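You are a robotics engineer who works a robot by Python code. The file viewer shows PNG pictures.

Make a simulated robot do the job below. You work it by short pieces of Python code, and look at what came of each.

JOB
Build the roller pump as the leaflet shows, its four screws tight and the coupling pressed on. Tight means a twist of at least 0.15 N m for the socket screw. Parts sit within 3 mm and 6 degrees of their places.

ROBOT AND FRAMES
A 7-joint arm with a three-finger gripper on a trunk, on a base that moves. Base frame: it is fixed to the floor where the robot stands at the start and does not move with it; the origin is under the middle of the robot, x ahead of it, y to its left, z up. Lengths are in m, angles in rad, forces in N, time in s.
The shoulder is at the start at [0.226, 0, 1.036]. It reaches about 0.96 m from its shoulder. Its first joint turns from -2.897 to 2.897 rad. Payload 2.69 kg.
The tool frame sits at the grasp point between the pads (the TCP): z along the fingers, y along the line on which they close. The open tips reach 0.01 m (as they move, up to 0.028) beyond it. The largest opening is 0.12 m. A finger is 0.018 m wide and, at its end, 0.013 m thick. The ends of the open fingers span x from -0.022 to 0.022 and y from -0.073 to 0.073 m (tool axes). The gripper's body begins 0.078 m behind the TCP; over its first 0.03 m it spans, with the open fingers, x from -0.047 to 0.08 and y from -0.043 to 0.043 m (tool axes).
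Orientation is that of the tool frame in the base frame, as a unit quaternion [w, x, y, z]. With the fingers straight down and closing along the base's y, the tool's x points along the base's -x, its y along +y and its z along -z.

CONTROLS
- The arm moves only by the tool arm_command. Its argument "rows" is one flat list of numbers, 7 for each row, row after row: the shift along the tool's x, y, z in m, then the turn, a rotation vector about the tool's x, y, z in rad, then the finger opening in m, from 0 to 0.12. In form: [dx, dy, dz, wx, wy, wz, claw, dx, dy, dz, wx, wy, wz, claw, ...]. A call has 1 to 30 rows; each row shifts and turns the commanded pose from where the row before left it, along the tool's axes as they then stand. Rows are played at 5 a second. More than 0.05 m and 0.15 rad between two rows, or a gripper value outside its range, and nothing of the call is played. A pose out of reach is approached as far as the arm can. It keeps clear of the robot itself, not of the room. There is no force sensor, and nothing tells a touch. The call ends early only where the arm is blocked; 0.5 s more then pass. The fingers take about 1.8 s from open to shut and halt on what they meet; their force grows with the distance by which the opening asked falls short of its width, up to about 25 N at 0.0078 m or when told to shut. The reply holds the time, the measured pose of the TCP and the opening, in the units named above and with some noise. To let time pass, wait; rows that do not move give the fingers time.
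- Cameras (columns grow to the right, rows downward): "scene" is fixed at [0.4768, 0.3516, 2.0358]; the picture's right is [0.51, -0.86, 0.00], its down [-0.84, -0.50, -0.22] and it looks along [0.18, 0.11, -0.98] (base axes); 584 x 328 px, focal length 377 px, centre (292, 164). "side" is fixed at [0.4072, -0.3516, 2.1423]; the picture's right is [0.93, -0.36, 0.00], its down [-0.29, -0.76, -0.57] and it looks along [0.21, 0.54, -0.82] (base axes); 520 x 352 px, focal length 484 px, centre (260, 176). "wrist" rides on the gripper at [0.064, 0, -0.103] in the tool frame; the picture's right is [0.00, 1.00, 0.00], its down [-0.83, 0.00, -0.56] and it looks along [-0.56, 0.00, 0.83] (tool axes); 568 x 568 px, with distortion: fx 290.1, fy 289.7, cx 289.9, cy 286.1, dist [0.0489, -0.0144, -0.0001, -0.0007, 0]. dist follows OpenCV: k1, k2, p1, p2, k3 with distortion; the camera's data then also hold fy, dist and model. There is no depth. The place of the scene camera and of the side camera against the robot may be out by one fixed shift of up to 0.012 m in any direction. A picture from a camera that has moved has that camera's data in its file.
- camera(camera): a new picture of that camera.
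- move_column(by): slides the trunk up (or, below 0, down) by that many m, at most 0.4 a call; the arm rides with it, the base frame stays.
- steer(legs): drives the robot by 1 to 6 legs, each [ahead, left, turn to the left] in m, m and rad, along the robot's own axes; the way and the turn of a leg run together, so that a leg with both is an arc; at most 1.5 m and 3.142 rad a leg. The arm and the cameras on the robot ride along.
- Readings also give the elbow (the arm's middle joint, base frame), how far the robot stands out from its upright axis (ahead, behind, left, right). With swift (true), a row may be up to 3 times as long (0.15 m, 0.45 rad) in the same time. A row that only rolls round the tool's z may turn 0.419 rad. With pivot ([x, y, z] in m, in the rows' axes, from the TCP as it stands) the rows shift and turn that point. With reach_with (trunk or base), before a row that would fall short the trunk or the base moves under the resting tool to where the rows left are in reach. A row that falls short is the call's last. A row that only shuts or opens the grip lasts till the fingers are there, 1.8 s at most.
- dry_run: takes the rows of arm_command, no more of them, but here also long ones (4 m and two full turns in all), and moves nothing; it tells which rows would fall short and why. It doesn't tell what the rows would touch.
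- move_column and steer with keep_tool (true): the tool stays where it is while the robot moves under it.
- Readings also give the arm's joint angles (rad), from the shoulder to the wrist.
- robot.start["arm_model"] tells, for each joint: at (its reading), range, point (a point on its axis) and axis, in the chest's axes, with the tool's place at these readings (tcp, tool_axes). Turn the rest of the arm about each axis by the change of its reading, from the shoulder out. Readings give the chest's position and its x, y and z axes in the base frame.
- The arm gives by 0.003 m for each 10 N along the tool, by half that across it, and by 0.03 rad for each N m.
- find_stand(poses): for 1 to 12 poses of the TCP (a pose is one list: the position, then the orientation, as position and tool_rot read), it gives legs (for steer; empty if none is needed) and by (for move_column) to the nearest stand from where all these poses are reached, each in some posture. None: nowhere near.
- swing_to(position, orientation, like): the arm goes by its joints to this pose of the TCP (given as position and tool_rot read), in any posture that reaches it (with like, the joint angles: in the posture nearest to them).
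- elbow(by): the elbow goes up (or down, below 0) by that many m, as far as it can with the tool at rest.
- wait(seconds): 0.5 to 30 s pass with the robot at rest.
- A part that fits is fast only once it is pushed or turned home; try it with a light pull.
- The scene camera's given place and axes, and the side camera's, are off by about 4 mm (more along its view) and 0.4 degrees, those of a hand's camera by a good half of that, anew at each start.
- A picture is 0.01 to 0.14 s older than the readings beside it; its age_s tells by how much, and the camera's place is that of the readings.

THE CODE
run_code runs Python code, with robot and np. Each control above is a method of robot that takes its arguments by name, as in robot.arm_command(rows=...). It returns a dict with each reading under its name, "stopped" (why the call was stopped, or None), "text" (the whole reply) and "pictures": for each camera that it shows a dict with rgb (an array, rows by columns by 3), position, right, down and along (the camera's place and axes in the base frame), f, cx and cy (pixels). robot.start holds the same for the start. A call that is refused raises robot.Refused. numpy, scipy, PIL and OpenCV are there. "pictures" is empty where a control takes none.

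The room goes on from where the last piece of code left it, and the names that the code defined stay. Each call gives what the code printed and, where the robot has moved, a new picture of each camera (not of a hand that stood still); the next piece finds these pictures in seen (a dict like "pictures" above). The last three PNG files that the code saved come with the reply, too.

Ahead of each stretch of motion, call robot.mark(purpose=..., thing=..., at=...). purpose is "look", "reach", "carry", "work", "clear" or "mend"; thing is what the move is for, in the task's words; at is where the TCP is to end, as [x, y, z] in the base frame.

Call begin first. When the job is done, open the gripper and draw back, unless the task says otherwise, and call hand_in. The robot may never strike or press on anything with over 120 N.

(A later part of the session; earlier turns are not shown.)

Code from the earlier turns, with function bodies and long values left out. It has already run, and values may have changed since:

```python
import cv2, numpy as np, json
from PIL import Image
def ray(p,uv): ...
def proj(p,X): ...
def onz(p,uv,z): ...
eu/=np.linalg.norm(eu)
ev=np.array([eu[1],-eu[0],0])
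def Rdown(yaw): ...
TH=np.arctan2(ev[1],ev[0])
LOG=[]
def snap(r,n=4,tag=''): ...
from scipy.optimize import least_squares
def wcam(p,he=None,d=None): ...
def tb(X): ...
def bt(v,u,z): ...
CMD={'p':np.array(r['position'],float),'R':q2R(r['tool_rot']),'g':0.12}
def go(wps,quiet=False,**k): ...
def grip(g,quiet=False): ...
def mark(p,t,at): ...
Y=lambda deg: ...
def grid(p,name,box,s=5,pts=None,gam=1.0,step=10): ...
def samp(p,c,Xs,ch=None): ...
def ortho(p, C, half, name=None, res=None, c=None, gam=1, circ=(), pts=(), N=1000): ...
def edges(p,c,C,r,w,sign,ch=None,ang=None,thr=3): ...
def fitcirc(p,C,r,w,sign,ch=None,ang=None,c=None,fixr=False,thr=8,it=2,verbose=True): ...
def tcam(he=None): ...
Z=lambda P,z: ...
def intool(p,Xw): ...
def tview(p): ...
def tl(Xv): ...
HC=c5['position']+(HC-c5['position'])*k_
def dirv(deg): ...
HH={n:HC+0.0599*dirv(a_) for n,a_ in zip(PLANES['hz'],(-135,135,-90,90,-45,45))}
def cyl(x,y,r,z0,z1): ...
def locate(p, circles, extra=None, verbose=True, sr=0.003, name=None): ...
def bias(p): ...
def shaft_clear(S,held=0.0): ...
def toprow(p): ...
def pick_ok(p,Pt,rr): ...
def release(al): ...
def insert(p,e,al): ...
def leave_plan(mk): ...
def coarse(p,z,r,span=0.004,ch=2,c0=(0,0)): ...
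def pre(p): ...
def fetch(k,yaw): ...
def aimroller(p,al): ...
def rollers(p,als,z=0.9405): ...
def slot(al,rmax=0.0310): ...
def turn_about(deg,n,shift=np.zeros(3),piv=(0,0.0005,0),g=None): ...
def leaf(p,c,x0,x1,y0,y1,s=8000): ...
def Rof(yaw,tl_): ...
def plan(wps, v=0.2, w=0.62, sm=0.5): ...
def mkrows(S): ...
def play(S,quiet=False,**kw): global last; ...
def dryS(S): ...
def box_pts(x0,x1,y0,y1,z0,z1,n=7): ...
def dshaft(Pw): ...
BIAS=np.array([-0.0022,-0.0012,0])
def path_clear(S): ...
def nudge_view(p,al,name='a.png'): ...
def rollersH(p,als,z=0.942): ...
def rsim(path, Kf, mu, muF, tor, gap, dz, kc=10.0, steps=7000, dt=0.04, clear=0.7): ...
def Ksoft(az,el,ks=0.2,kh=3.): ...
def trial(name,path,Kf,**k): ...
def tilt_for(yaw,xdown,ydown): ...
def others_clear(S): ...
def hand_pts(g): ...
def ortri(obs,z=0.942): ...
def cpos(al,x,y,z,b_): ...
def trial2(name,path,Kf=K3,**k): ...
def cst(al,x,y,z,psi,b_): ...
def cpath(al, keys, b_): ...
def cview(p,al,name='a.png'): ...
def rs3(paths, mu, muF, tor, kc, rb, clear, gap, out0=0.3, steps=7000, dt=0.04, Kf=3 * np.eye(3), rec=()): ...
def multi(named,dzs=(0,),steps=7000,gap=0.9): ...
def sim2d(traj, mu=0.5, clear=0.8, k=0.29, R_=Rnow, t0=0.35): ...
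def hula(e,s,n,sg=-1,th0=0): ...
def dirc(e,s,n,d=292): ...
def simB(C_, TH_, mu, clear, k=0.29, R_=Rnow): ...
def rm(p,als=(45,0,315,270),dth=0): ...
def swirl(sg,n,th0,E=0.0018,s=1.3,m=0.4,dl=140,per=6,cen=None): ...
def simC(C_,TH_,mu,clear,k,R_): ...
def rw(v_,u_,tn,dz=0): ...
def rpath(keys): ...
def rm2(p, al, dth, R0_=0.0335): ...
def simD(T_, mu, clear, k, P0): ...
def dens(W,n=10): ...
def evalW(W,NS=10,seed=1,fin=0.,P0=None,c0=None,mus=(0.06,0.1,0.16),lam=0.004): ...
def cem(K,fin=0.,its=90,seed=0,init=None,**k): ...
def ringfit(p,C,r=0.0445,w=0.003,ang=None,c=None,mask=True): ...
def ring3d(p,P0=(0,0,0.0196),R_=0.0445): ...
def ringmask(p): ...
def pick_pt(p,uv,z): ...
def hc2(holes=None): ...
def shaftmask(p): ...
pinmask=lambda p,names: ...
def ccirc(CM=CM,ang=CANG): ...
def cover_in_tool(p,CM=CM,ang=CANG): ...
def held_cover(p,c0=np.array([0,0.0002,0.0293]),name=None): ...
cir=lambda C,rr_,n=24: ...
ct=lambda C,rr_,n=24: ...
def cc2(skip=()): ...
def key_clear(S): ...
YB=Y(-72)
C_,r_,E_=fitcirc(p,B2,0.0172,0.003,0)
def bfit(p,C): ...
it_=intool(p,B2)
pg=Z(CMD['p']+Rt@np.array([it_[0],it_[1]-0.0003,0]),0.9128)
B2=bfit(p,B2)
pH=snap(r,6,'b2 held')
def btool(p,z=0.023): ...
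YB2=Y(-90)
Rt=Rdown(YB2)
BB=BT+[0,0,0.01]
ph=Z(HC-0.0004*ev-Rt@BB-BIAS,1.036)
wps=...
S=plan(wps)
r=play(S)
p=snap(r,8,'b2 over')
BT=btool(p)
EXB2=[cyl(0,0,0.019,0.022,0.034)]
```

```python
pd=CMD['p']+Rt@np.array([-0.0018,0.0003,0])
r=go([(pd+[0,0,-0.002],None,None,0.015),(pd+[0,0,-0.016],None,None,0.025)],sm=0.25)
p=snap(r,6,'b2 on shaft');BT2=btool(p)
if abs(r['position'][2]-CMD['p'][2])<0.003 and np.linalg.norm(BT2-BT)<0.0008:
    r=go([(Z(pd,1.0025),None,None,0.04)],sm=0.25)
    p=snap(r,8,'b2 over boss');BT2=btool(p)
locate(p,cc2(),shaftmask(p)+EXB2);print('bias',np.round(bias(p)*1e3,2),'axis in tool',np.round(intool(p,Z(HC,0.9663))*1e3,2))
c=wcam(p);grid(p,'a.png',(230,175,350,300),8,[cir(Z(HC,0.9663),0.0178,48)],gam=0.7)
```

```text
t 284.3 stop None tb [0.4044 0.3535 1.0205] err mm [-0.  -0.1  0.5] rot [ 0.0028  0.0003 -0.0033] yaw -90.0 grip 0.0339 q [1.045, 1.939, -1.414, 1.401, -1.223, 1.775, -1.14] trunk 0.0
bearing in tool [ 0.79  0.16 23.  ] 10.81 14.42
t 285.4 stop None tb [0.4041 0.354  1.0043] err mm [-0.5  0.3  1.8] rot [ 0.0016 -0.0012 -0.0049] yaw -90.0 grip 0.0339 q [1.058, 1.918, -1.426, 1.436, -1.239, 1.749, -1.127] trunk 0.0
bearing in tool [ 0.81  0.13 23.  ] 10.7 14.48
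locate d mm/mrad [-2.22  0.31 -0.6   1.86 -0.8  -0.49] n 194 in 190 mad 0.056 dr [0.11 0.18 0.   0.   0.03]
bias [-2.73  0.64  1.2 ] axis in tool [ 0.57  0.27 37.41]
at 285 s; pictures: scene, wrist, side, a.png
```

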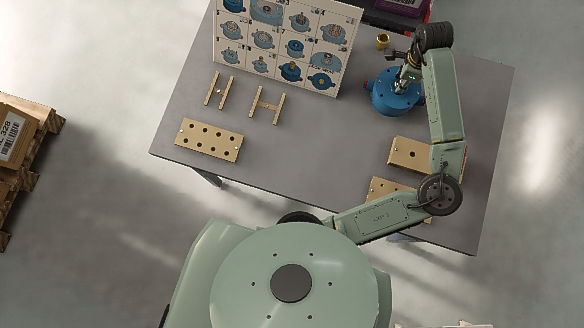

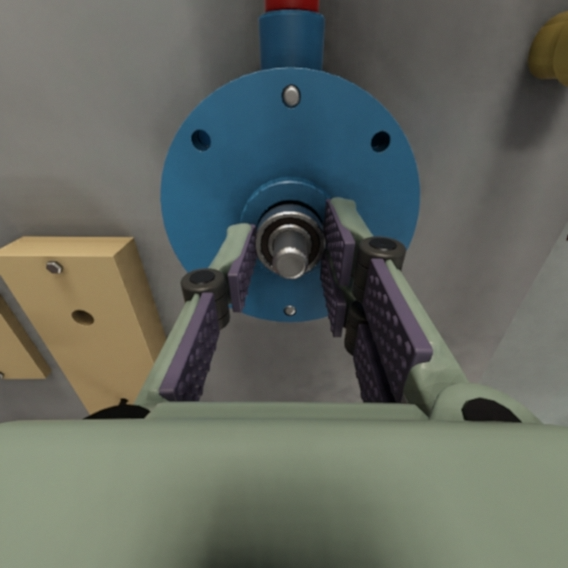

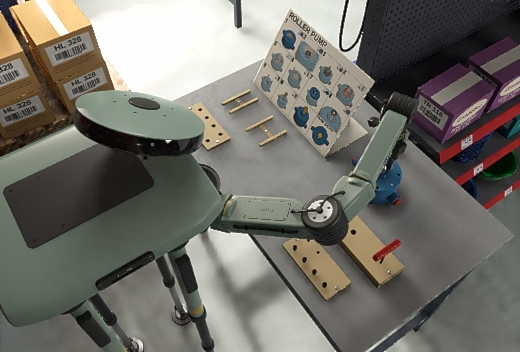

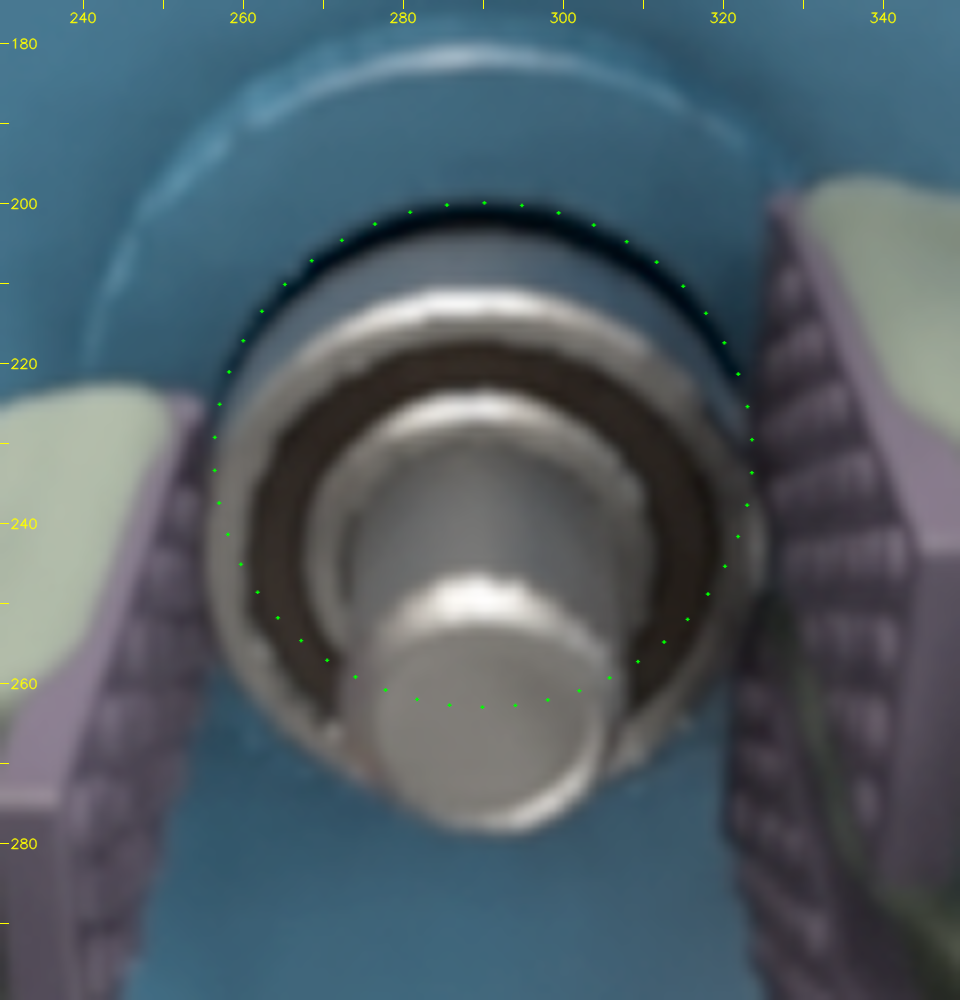

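```python
pd=CMD['p']+Rt@np.array([-0.0002,0.0002,0])
r=go([(Z(pd,0.9938),None,None,0.015)],sm=0.25);p=snap(r,8,'b2 in');btool(p)
locate(p,cc2(),shaftmask(p)+EXB2);it_=intool(p,Z(HC,0.9663));print('bias',np.round(bias(p)*1e3,2),'axis in tool',np.round(it_*1e3,2))
if it_[2]<0.031:
    mark('clear','bearing',Z(pd,1.04))
    r=go([(None,None,0.042),(CMD['p']+[0,0,0.012],None,0.044,0.04)],sm=0.25);p=snap(r,8,'b2 free')
    locate(p,cc2(),shaftmask(p));bfit(p,Z(HC,0.9663))
c=wcam(p);grid(p,'a.png',(230,175,350,300),8,[cir(Z(HC,0.9663),0.0178,48)],gam=0.7)
```

```text
t 286.6 stop None tb [0.4022 0.3553 0.998 ] err mm [-2.8  1.3  4.2] rot [ 0.0019 -0.0041 -0.0033] yaw -90.0 grip 0.0339 q [1.058, 1.911, -1.431, 1.442, -1.244, 1.74, -1.124] trunk 0.0
bearing in tool [ 1.29  0.1  23.  ] 10.77 14.76
locate d mm/mrad [-0.16  0.1   1.26  1.38  0.08 -3.28] n 192 in 186 mad 0.05 dr [0.11 0.17 0.   0.   0.01]
bias [-3.01  1.37  5.46] axis in tool [ 0.03  0.13 32.96]
at 287 s; pictures: scene, wrist, side, a.png
```

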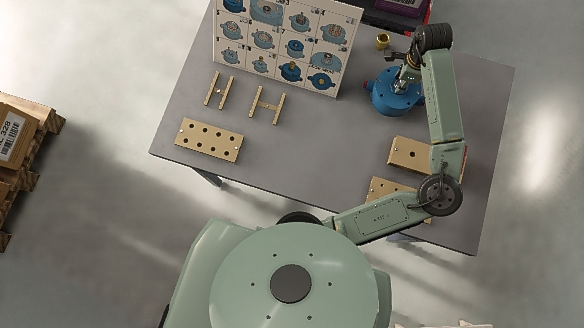

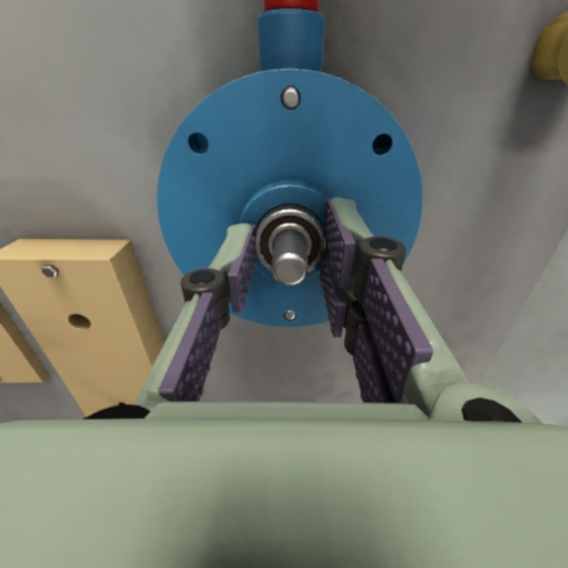

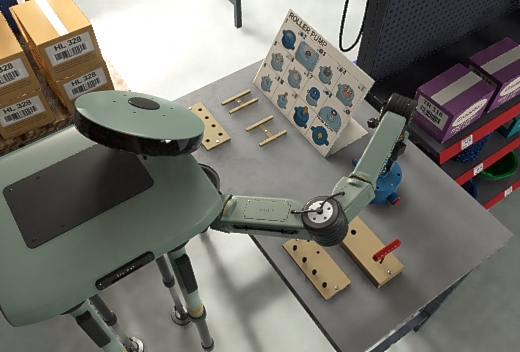

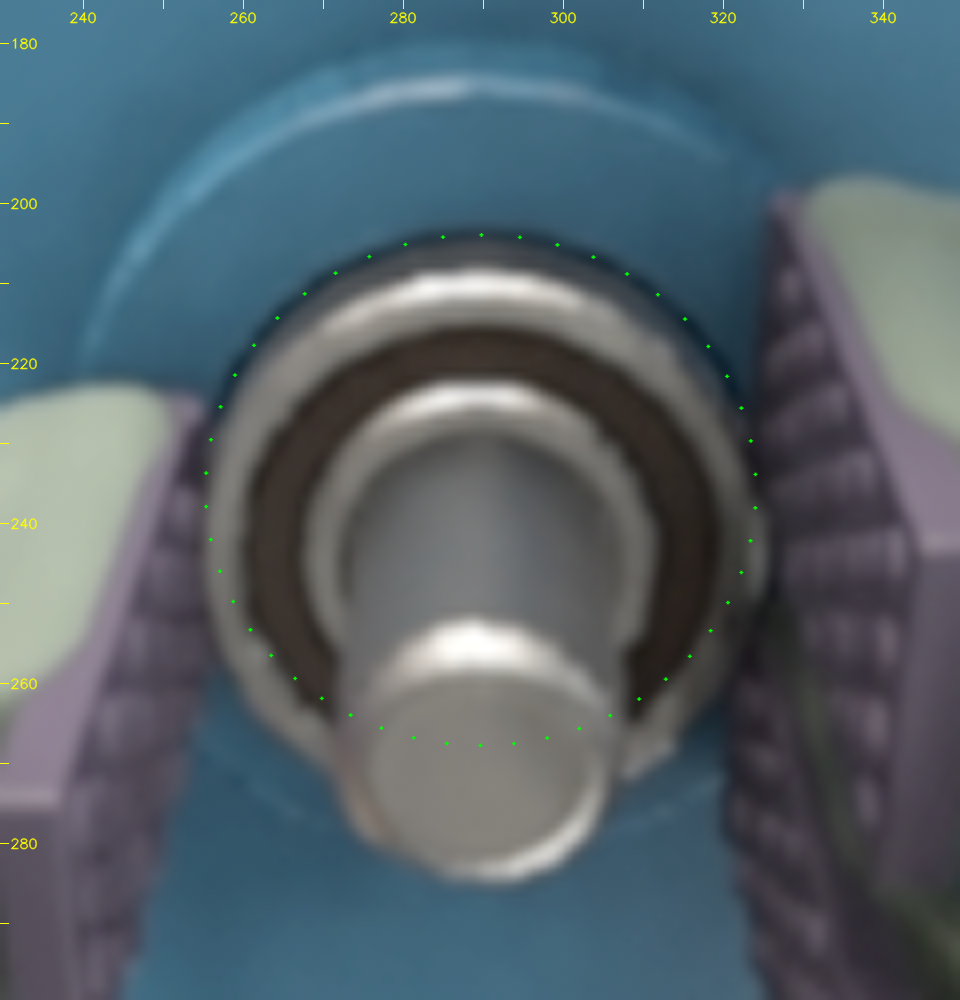

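```python
mark('mend','bearing',CMD['p'])
p0_=CMD['p'].copy()
r=go([(p0_+[0,0,0.0035],None,None,0.015),(p0_+[0,0,0.0035]+Rt@np.array([0.0012,0,0]),None,None,0.005),(p0_+[0,0,0.002]+Rt@np.array([0.0010,0,0]),None,None,0.006)],sm=0.15);p=snap(r,8,'b2 in2');btool(p)
locate(p,cc2(),shaftmask(p)+EXB2);it_=intool(p,Z(HC,0.9663));print('bias',np.round(bias(p)*1e3,2),'axis in tool',np.round(it_*1e3,2))
c=wcam(p);grid(p,'a.png',(230,175,350,300),8,[cir(Z(HC,0.9663),0.0178,48)],gam=0.7)
```

```text
t 287.7 stop None tb [0.4021 0.3553 0.9979] err mm [-2.7  0.3  2.1] rot [ 0.0035 -0.0053 -0.0033] yaw -90.0 grip 0.0339 q [1.058, 1.911, -1.429, 1.445, -1.246, 1.74, -1.122] trunk 0.0
bearing in tool [ 1.35  0.11 23.  ] 10.74 14.72
locate d mm/mrad [-0.11  0.14  1.34 -0.41  0.29 -3.53] n 192 in 184 mad 0.055 dr [0.11 0.15 0.   0.   0.02]
bias [-2.84  0.44  3.44] axis in tool [-0.01  0.14 32.94]
at 288 s; pictures: scene, wrist, side, a.png
```

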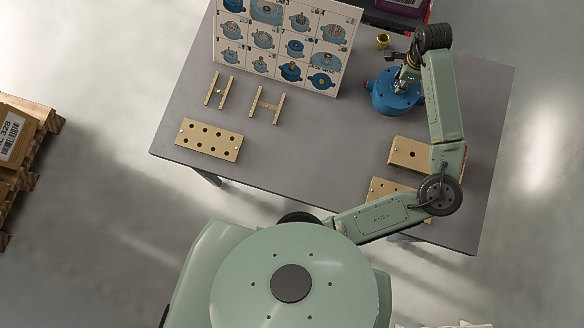

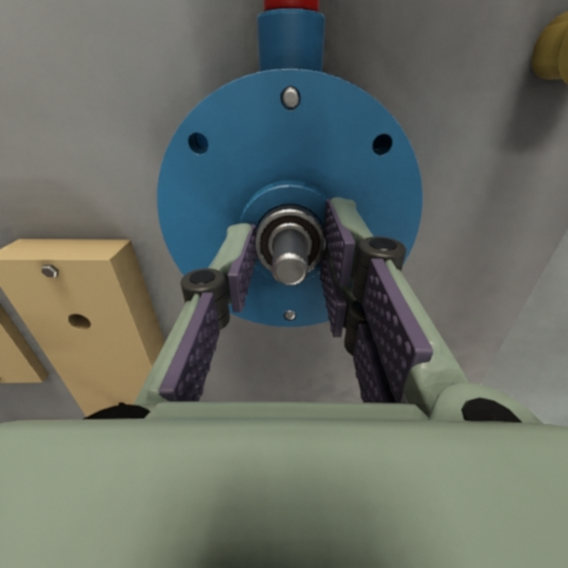

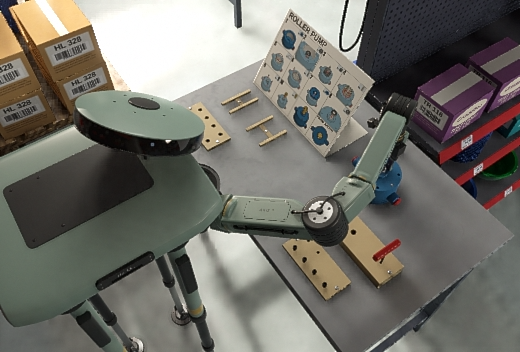

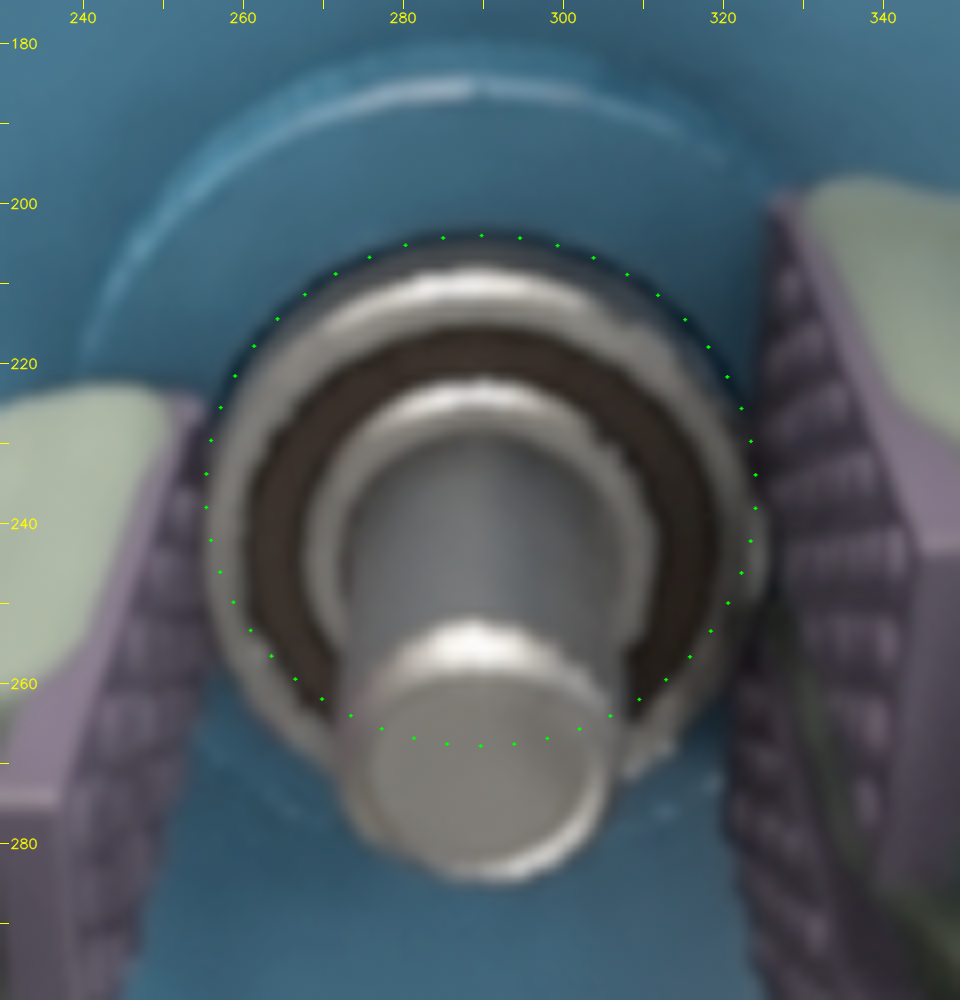

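```python
def bpose(p,C0=(0.0008,0.0002,0.023)):
    tv=tview(p);c=wcam(tv);C=Rdown(TH)@np.array(C0);UV=[];RR_=[]
    sm_=np.zeros((568,568),np.uint8);cv2.fillConvexPoly(sm_,cv2.convexHull(proj(tcam(),np.array(shaftmask(p)[0])[::2]*0+np.array(cyl(0,0,0.0088,intool(p,Z(HC,0.998))[2],0.023))[::2]).astype(np.int32)),1) if False else None
    zt=intool(p,Z(HC,0.998))[2]
    if zt<0.023: cv2.fillConvexPoly(sm_,cv2.convexHull(proj(tcam(),np.array(cyl(0,0.0002,0.0088,zt,0.023))).astype(np.int32)),1)
    for r0,sg in ((0.0108,-1),(0.0144,1)):
        E=edges(tv,c,C,r0,0.0016,sg,None,np.arange(0,360,3.),8);uv=proj(c,E);uv=uv[sm_[uv[:,1].astype(int),uv[:,0].astype(int)]==0];UV.append(uv);RR_+=[r0]*len(uv)
    UV=np.vstack(UV);RR_=np.array(RR_);o,v=ray(tcam(),UV)
    def f(x):
        n=np.array([x[3],x[4],1]);n/=np.linalg.norm(n);t=((x[:3]-o)@n)/(v@n);return np.linalg.norm(o+v*t[:,None]-x[:3],axis=1)-RR_-x[5]*np.sign(RR_-0.012)
    s=least_squares(f,np.r_[C0,0,0,0],loss='cauchy',f_scale=0.00012,x_scale=1e-3)
    print(p['tag'],'centre',np.round(s.x[:3]*1e3,2),'normal mrad',np.round(s.x[3:5]*1e3),'n',len(UV),'mad',round(float(np.median(np.abs(s.fun)))*1e3,3))
for l in LOG[-6:]: 
    try: bpose(l)
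    except Exception as ex: print(ex)
```

```text
b2 held centre [ 0.01  0.24 24.36] normal mrad [-110.  -20.] n 167 mad 0.102
b2 over centre [ 1.01  0.19 22.78] normal mrad [ -7. -11.] n 240 mad 0.099
b2 on shaft centre [ 0.84  0.16 22.94] normal mrad [-5. -3.] n 240 mad 0.079
b2 over boss centre [ 0.64  0.12 23.37] normal mrad [-30.  -2.] n 168 mad 0.074
b2 in centre [ 1.38  0.11 22.45] normal mrad [-87.  -5.] n 169 mad 0.091
b2 in2 centre [ 1.31  0.12 22.61] normal mrad [-96.  -8.] n 169 mad 0.098
at 288 s; pictures: none, as the robot has not moved
```

```python
r=go([(CMD['p']+[0,0,0.003]+Rt@np.array([-0.0012,0,0]),None,None,0.012),(None,None,0.041)],sm=0.15);p=snap(r,8,'b2 let go')
locate(p,cc2(),shaftmask(p)+EXB2);it_=intool(p,Z(HC,0.9663));print('bias',np.round(bias(p)*1e3,2),'axis in tool',np.round(it_*1e3,2))
c=wcam(p);grid(p,'a.png',(230,175,350,300),8,[cir(Z(HC,0.9663),0.0178,48)],gam=0.7)
```

```text
t 288.8 stop None tb [0.4038 0.3521 0.9985] err mm [-0.6 -1.2 -0.3] rot [ 0.0016 -0.0012 -0.0062] yaw -90.0 grip 0.0409 q [1.058, 1.911, -1.431, 1.438, -1.244, 1.744, -1.127] trunk 0.0
locate d mm/mrad [-1.65  0.51  0.28  1.46  0.18 -1.76] n 197 in 195 mad 0.059 dr [ 0.12  0.17 -0.   -0.    0.01]
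bias [-2.24 -0.72 -0.02] axis in tool [ 2.43 -0.07 32.49]
at 289 s; pictures: scene, wrist, side, a.png
```

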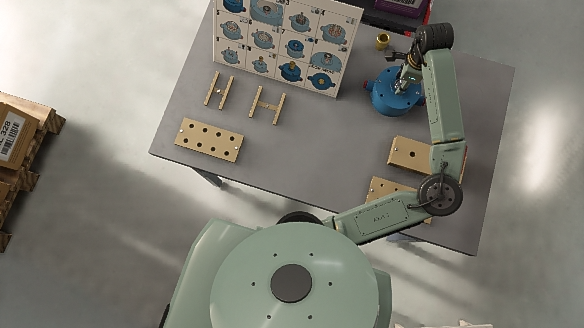

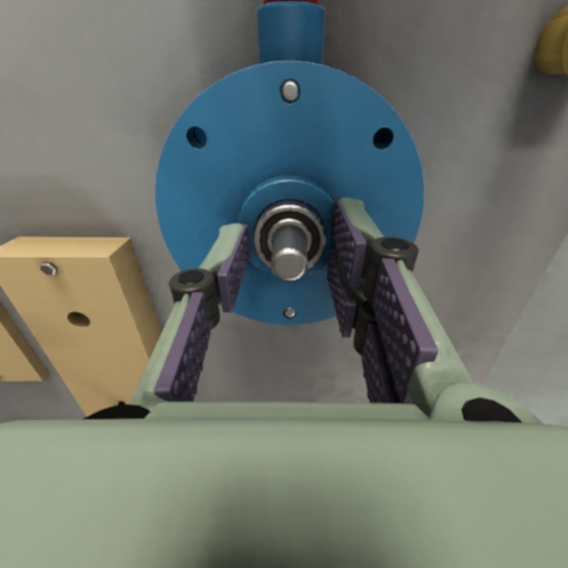

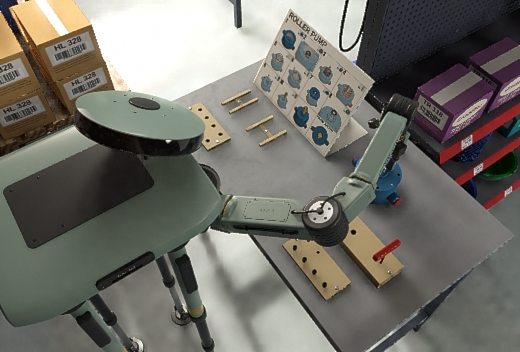

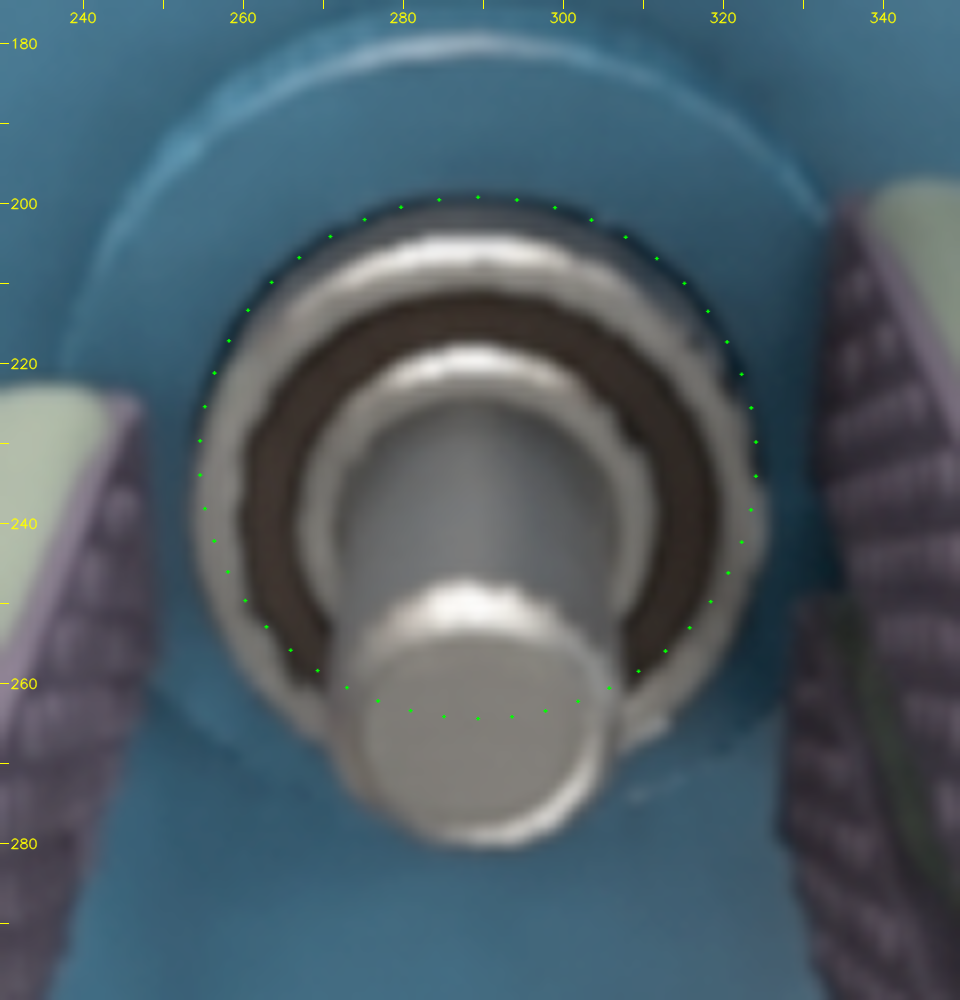

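```python
bpose(p,(0.0035,0,0.022))
p1_=CMD['p']+Rt@np.array([0.0019,-0.0002,0])
mark('work','bearing',Z(p1_,0.994))
r=go([(Z(p1_,1.0095),None,None,0.04),(None,None,0.021),(Z(p1_,1.0015),None,None,0.02)],sm=0.15);p=snap(r,8,'b2 press1')
locate(p,cc2(),shaftmask(p)+EXB2);it_=intool(p,Z(HC,0.9663));print('bias',np.round(bias(p)*1e3,2),'axis in tool',np.round(it_*1e3,2))
c=wcam(p);grid(p,'a.png',(230,175,350,300),8,[cir(Z(HC,0.9663),0.0178,48)],gam=0.7)
```

```text
b2 let go centre [ 3.72 -0.1  21.81] normal mrad [-93.  14.] n 167 mad 0.08
t 290.8 stop None tb [0.4043 0.3533 1.0017] err mm [ 0.2 -1.7  0.2] rot [ 0.0016 -0.0012 -0.0062] yaw -90.0 grip 0.0205 q [1.058, 1.915, -1.428, 1.438, -1.243, 1.745, -1.124] trunk 0.0
locate d mm/mrad [-2.26  0.63 -0.7   0.57 -0.45 -1.85] n 192 in 191 mad 0.055 dr [0.13 0.18 0.   0.   0.03]
bias [-2.03 -1.1  -0.5 ] axis in tool [ 0.98  0.01 34.7 ]
at 291 s; pictures: scene, wrist, side, a.png
```

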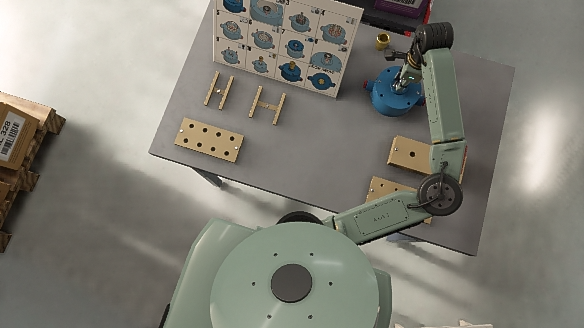

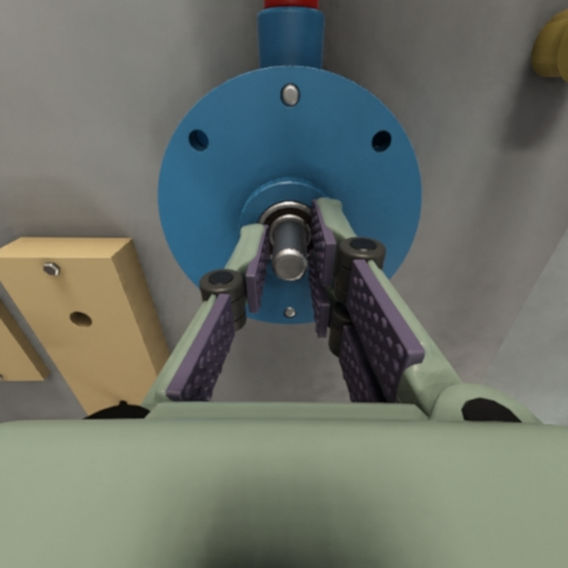

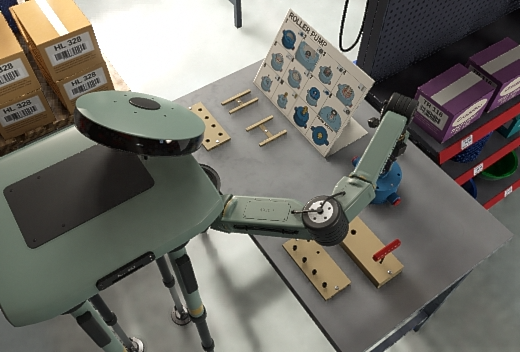

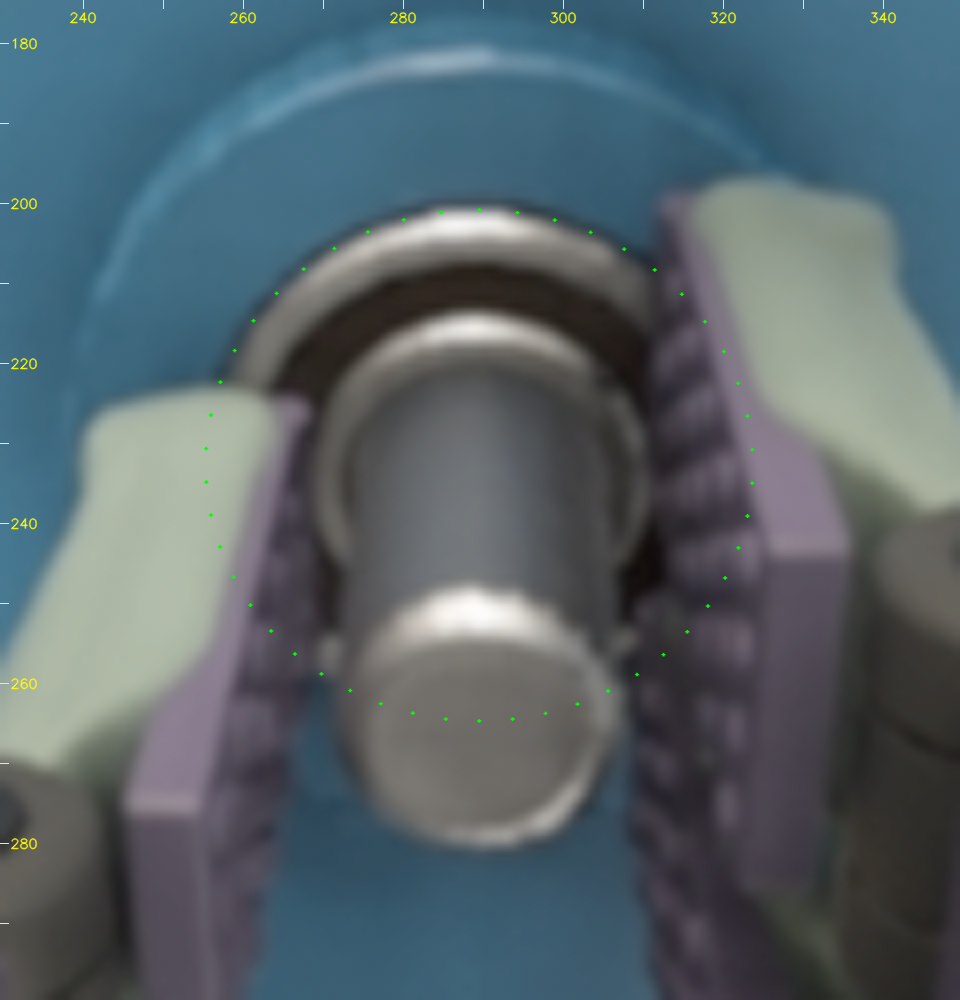

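```python
for z_ in (0.9655,0.9663,0.9675):
    an=np.r_[np.arange(90-55,90+56,4.)]
    C1,r1,E1=fitcirc(p,Z(HC,z_),0.0108,0.0014,-1,verbose=False,ang=an,fixr=True);C2,r2,E2=fitcirc(p,Z(HC,z_),0.0144,0.0014,1,verbose=False,ang=an[4:-4],fixr=True)
    print(z_,np.round((tb(C1)-tb(HC))*1e3,2),np.round((tb(C2)-tb(HC))*1e3,2))
# where the shaft's end stands
for i,l in enumerate(LOG):
    if l['tag'] in ('cover free','b2 let go','b2 press1','b2 over boss'):
        C1,r1,E1=fitcirc(l,Z(HC,0.998),0.0075,0.0015,-1,verbose=False,ang=np.arange(180,361,5.));print(l['tag'],np.round((tb(C1)-tb(HC))*1e3,2),round(r1*1e3,2),len(E1))
```

```text
0.9655 [-0.12  0.07 21.24] [-0.15  0.12 21.24]
0.9663 [-0.11  0.35 22.04] [-0.14  0.35 22.04]
0.9675 [-0.1   0.77 23.24] [-0.13  0.74 23.24]
cover free [ 0.28 -1.04 53.74] 6.45 35
b2 over boss [ 0.4  -2.04 53.74] 6.2 37
b2 let go [ 0.42 -1.72 53.74] 6.19 37
b2 press1 [ 0.23 -1.6  53.74] 6.32 35
at 291 s; pictures: none, as the robot has not moved
```

```python
ix={l['tag']:i for i,l in enumerate(LOG)}
grid(LOG[ix['pin1 hover']],'a.png',(380,170,530,270),7,gam=0.45)
grid(LOG[ix['pin1 pre']],'b.png',(395,185,560,295),7,gam=0.45)
grid(LOG[ix['pin2 pre']],'c.png',(250,310,305,365),14,gam=0.45)
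```

```text
at 291 s; pictures: a.png, b.png, c.png
```

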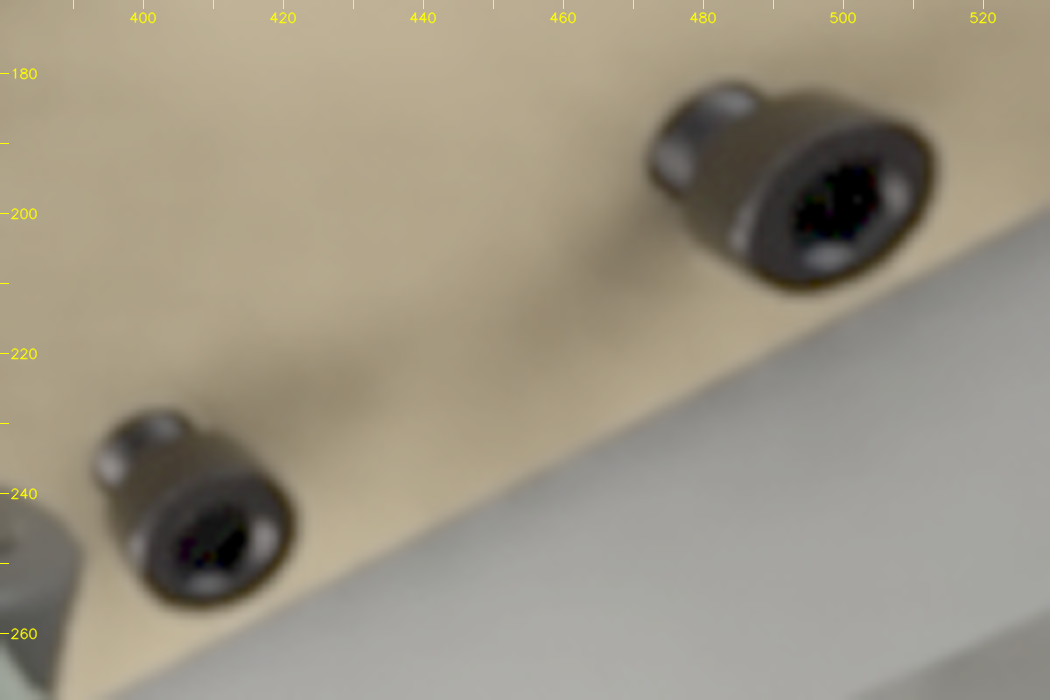

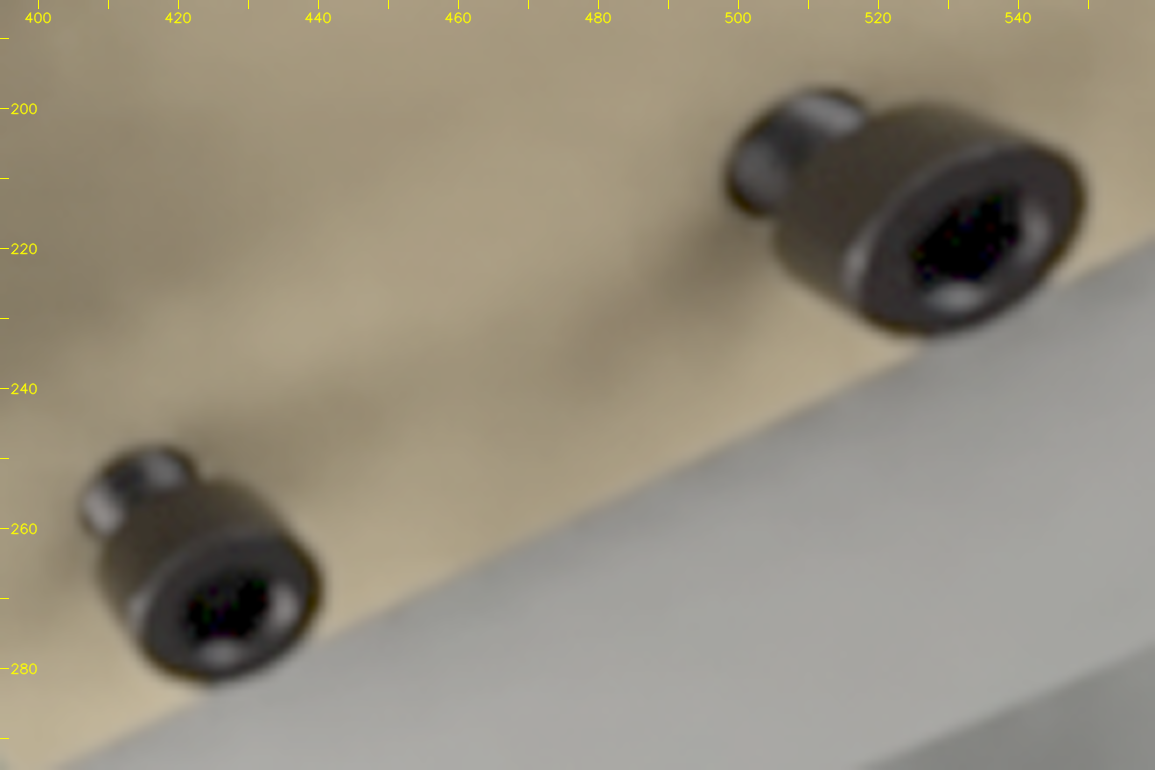

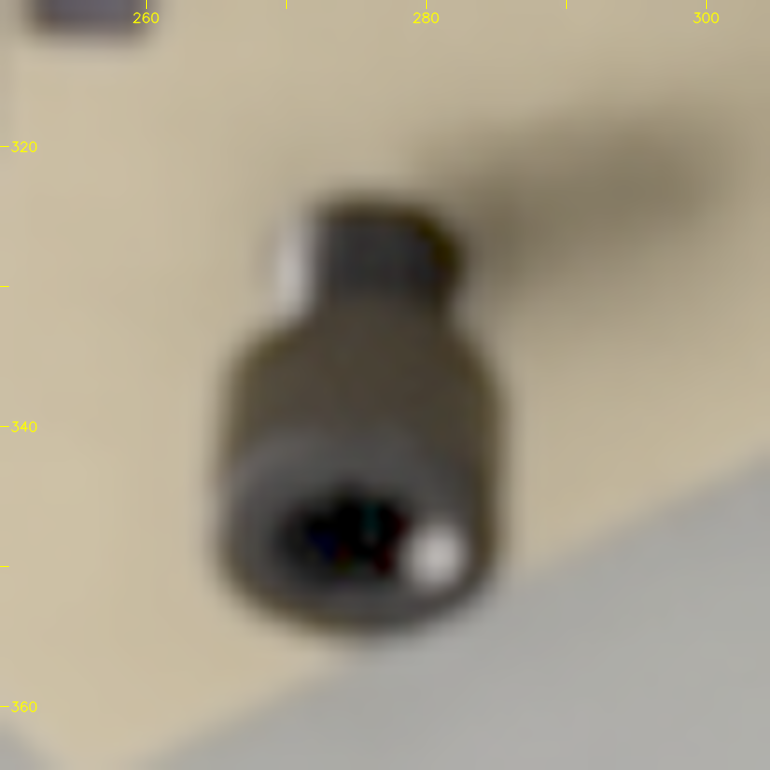

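```python
def vert(p,uvb,uvt,zb=0.889):
    c=wcam(p);Pb=onz(c,uvb,zb);o,d=ray(c,np.array(uvt,float));d=np.ravel(d);t=((Pb-o)[:2]@d[:2])/(d[:2]@d[:2]);Pt=o+t*d;return tb(Pb),tb(Pt)
h_,q_,q2=LOG[ix['pin1 hover']],LOG[ix['pin1 pre']],LOG[ix['pin2 pre']]
print('s2',vert(h_,(401.5,236.5),(410.5,246.3)),vert(q_,(415.5,257.5),(427.5,271)))
print('s3',vert(h_,(481,191),(499.5,198.5)),vert(q_,(508,207),(532.5,218.3)))
print('s1',vert(q2,(276,329),(275.2,347.3)))
SCR=[bt(0.0605,0.3135-0.045*k,0.9075) for k in range(4)]
ims=[ortho(pp_,SCR[k],0.012,None,gam=0.45,N=450,circ=[(SCR[k],0.0065)]) for pp_,k in ((q2,0),(h_,1),(q_,1),(q2,2),(h_,2),(q2,3))]
Image.fromarray(np.vstack([np.hstack(ims[:3]),np.hstack(ims[3:])])).save('a.png')
```

```text
s2 (array([0.0598, 0.2685, 0.889 ]), array([0.0598, 0.2679, 0.9031])) (array([0.0591, 0.2671, 0.889 ]), array([0.0592, 0.2664, 0.9036]))
s3 (array([0.0605, 0.2235, 0.889 ]), array([0.0609, 0.2229, 0.9047])) (array([0.0604, 0.2221, 0.889 ]), array([0.0606, 0.2217, 0.905 ]))
s1 (array([0.0605, 0.3129, 0.889 ]), array([0.0603, 0.3128, 0.9045]))
at 291 s; pictures: a.png
```

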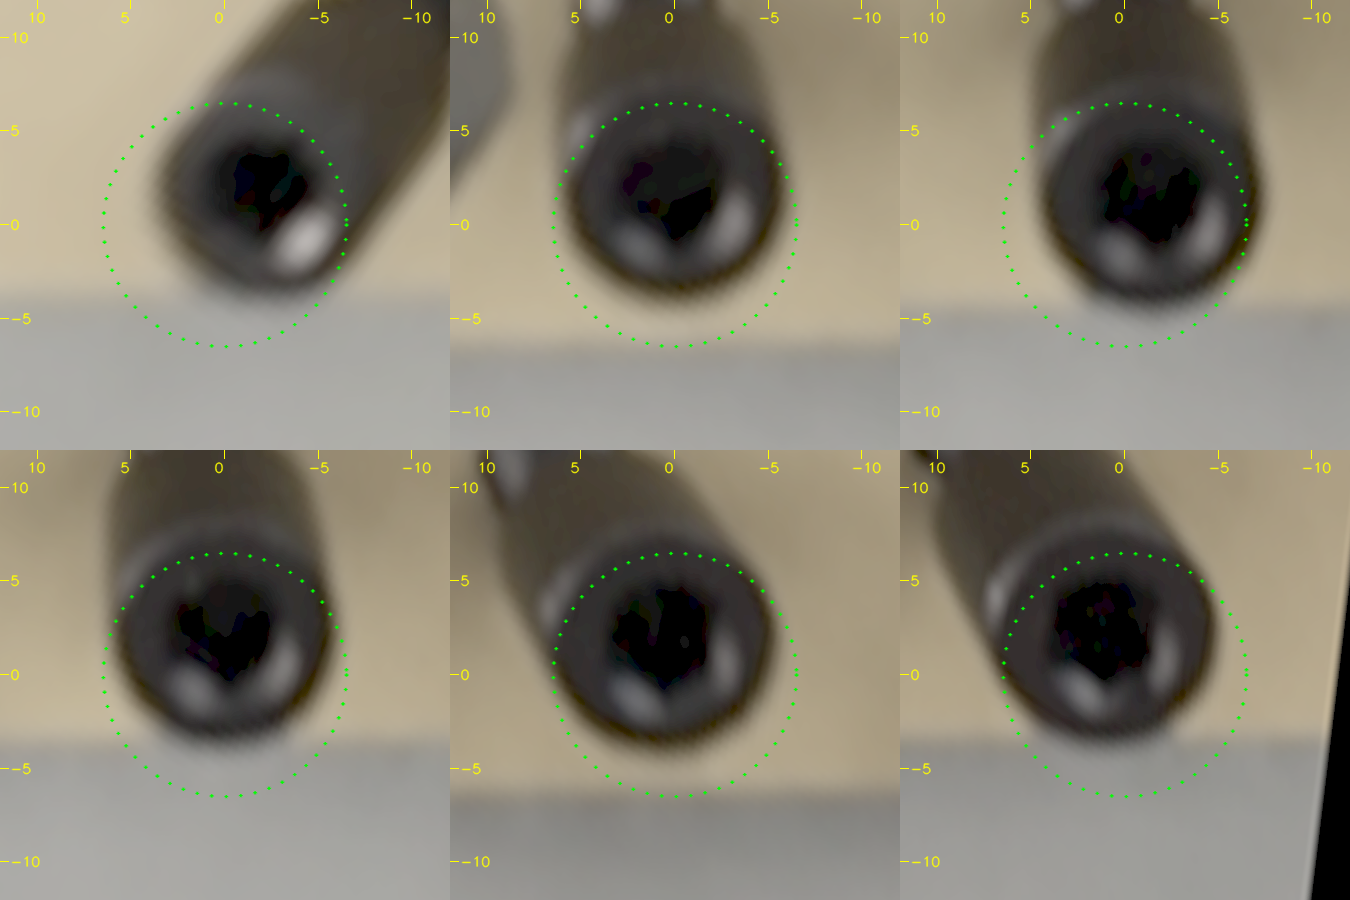

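```python
SCR=[bt(0.0603,0.3133-0.045*k,0.9048) for k in range(4)]
YK=Y(-20);Rt=Rdown(YK);bS=np.array([-0.0015,-0.0003,0]);ST0=np.array([0,0.0008,0])
pg=Z(SCR[0]-Rt@ST0-bS,0.9252)
wps=[(Z(CMD['p'],1.04),None,0.024,0.1),(bt(0.33,0.35,1.045),Y(-78),None,0.2),(Z(pg,0.985)+0.02*ev,YK,None,0.24),(Z(pg,0.95),None,0.022,0.15),(pg,None,0.021,0.06)]
S=plan(wps);print(path_clear(S+np.r_[BIAS,0,0,0,0]));dryS(S)
mark('reach','screw',pg)
r=play(S);p=snap(r,8,'s1 pre')
grid(p,'a.png',(250,205,330,285),11,[ct([0,0.0008,0.0202],0.0058)],gam=0.5)
```

```text
0.0024461541911005736
18 every row is in reach
t 294.7 stop None tb [0.06   0.3144 0.9254] err mm [-1.9  1.5  0.2] rot [ 0.0001  0.002  -0.0017] yaw -20.0 grip 0.0208 q [2.08, 1.717, -1.159, 2.487, -1.152, 1.698, -2.32] trunk 0.0
at 295 s; pictures: scene, wrist, side, a.png
```

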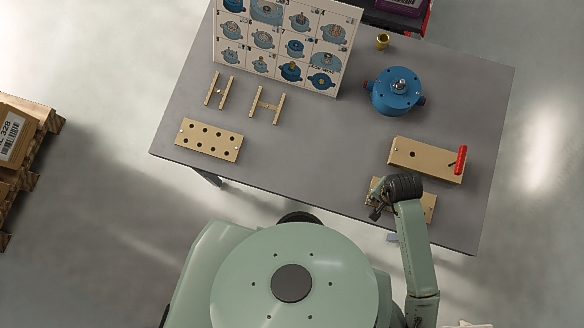

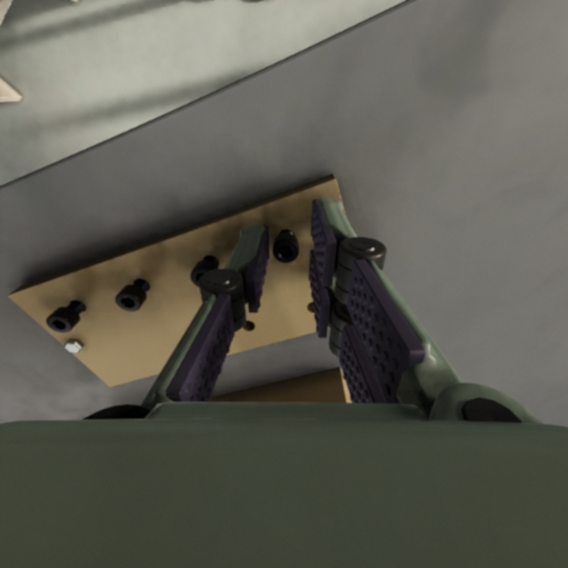

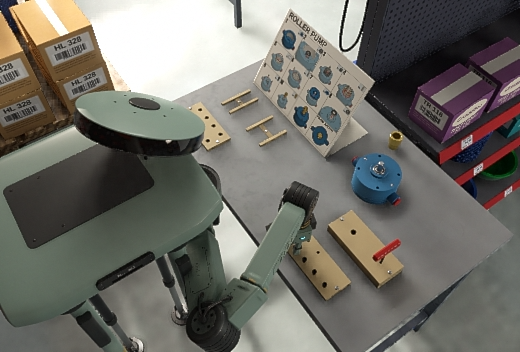

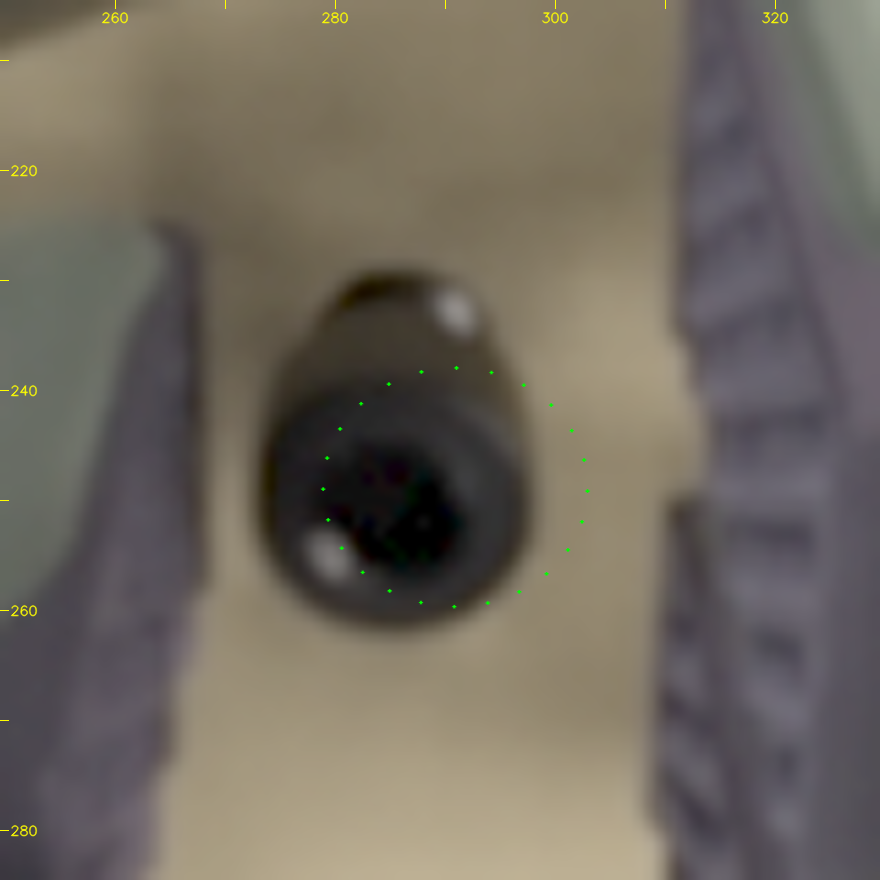

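```python
def head(p,z=0.0206,c0=(0,0.0008),span=0.004,ch=0,r0=0.006):
    tv=tview(p);c=wcam(tv);an=np.arange(-105,106,7.5)  # far side in the tool's view
    D=np.array([dirv(t) for t in an]);best=None;g_=np.arange(-span,span+1e-6,0.0005)
    Cs=np.array([Rdown(TH)@np.array([c0[0]+dx,c0[1]+dy,z]) for dx in g_ for dy in g_])
    sc=np.nanmean(np.clip(samp(tv,c,Cs[:,None]+D*(r0+0.0008),ch)-samp(tv,c,Cs[:,None]+D*(r0-0.0008),ch),-20,40),axis=1)
    C,rr,E=fitcirc(tv,Cs[np.argmax(sc)],r0,0.0012,1,ch=ch,ang=an,verbose=False,fixr=True);o=tl(C);print('head in tool',np.round(o*1e3,2),len(E));return o
hd_=head(p)
pg=CMD['p']+Rt@np.array([hd_[0],hd_[1]-0.0008,0]);bS2=pg-Z(SCR[0],0.9252);print(np.round(bS2*1e3,2))
r=go([(pg,None,0.017,0.012),(None,None,0.002)],sm=0.15);pH=snap(r,6,'s1 held')
mark('carry','screw',Z(HH['hnL'],0.99))
r=go([(CMD['p']+[0,0,0.014],None,None,0.05),(CMD['p']+[0,0,0.04],Y(-15),None,0.12)],sm=0.3);p=snap(r,8,'s1 up')
ims=[]
for pp_ in (pH,p):
    grid(pp_,'a.png',(262,210,322,275),9,[ct([0,0.0008,0.0206],0.006)],gam=0.5);ims.append(np.array(Image.open('a.png')))
Image.fromarray(np.hstack(ims)).save('a.png')
```

```text
head in tool [-1.57 -2.01 20.6 ] 28
[ 2.63 -3.48  0.  ]
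t 296.2 stop None tb [0.0614 0.3099 0.9242] err mm [-0.8  0.4 -1. ] rot [ 0.0001  0.002  -0.0017] yaw -20.0 grip 0.0117 q [2.084, 1.714, -1.162, 2.478, -1.157, 1.702, -2.334] trunk 0.0
t 297.4 stop None tb [0.0602 0.3101 0.9645] err mm [-2.   0.4 -0.7] rot [-0.002  -0.002  -0.0009] yaw -15.0 grip 0.0117 q [2.084, 1.763, -1.065, 2.429, -1.059, 1.738, -2.433] trunk 0.0
at 297 s; pictures: scene, wrist, side, a.png
```

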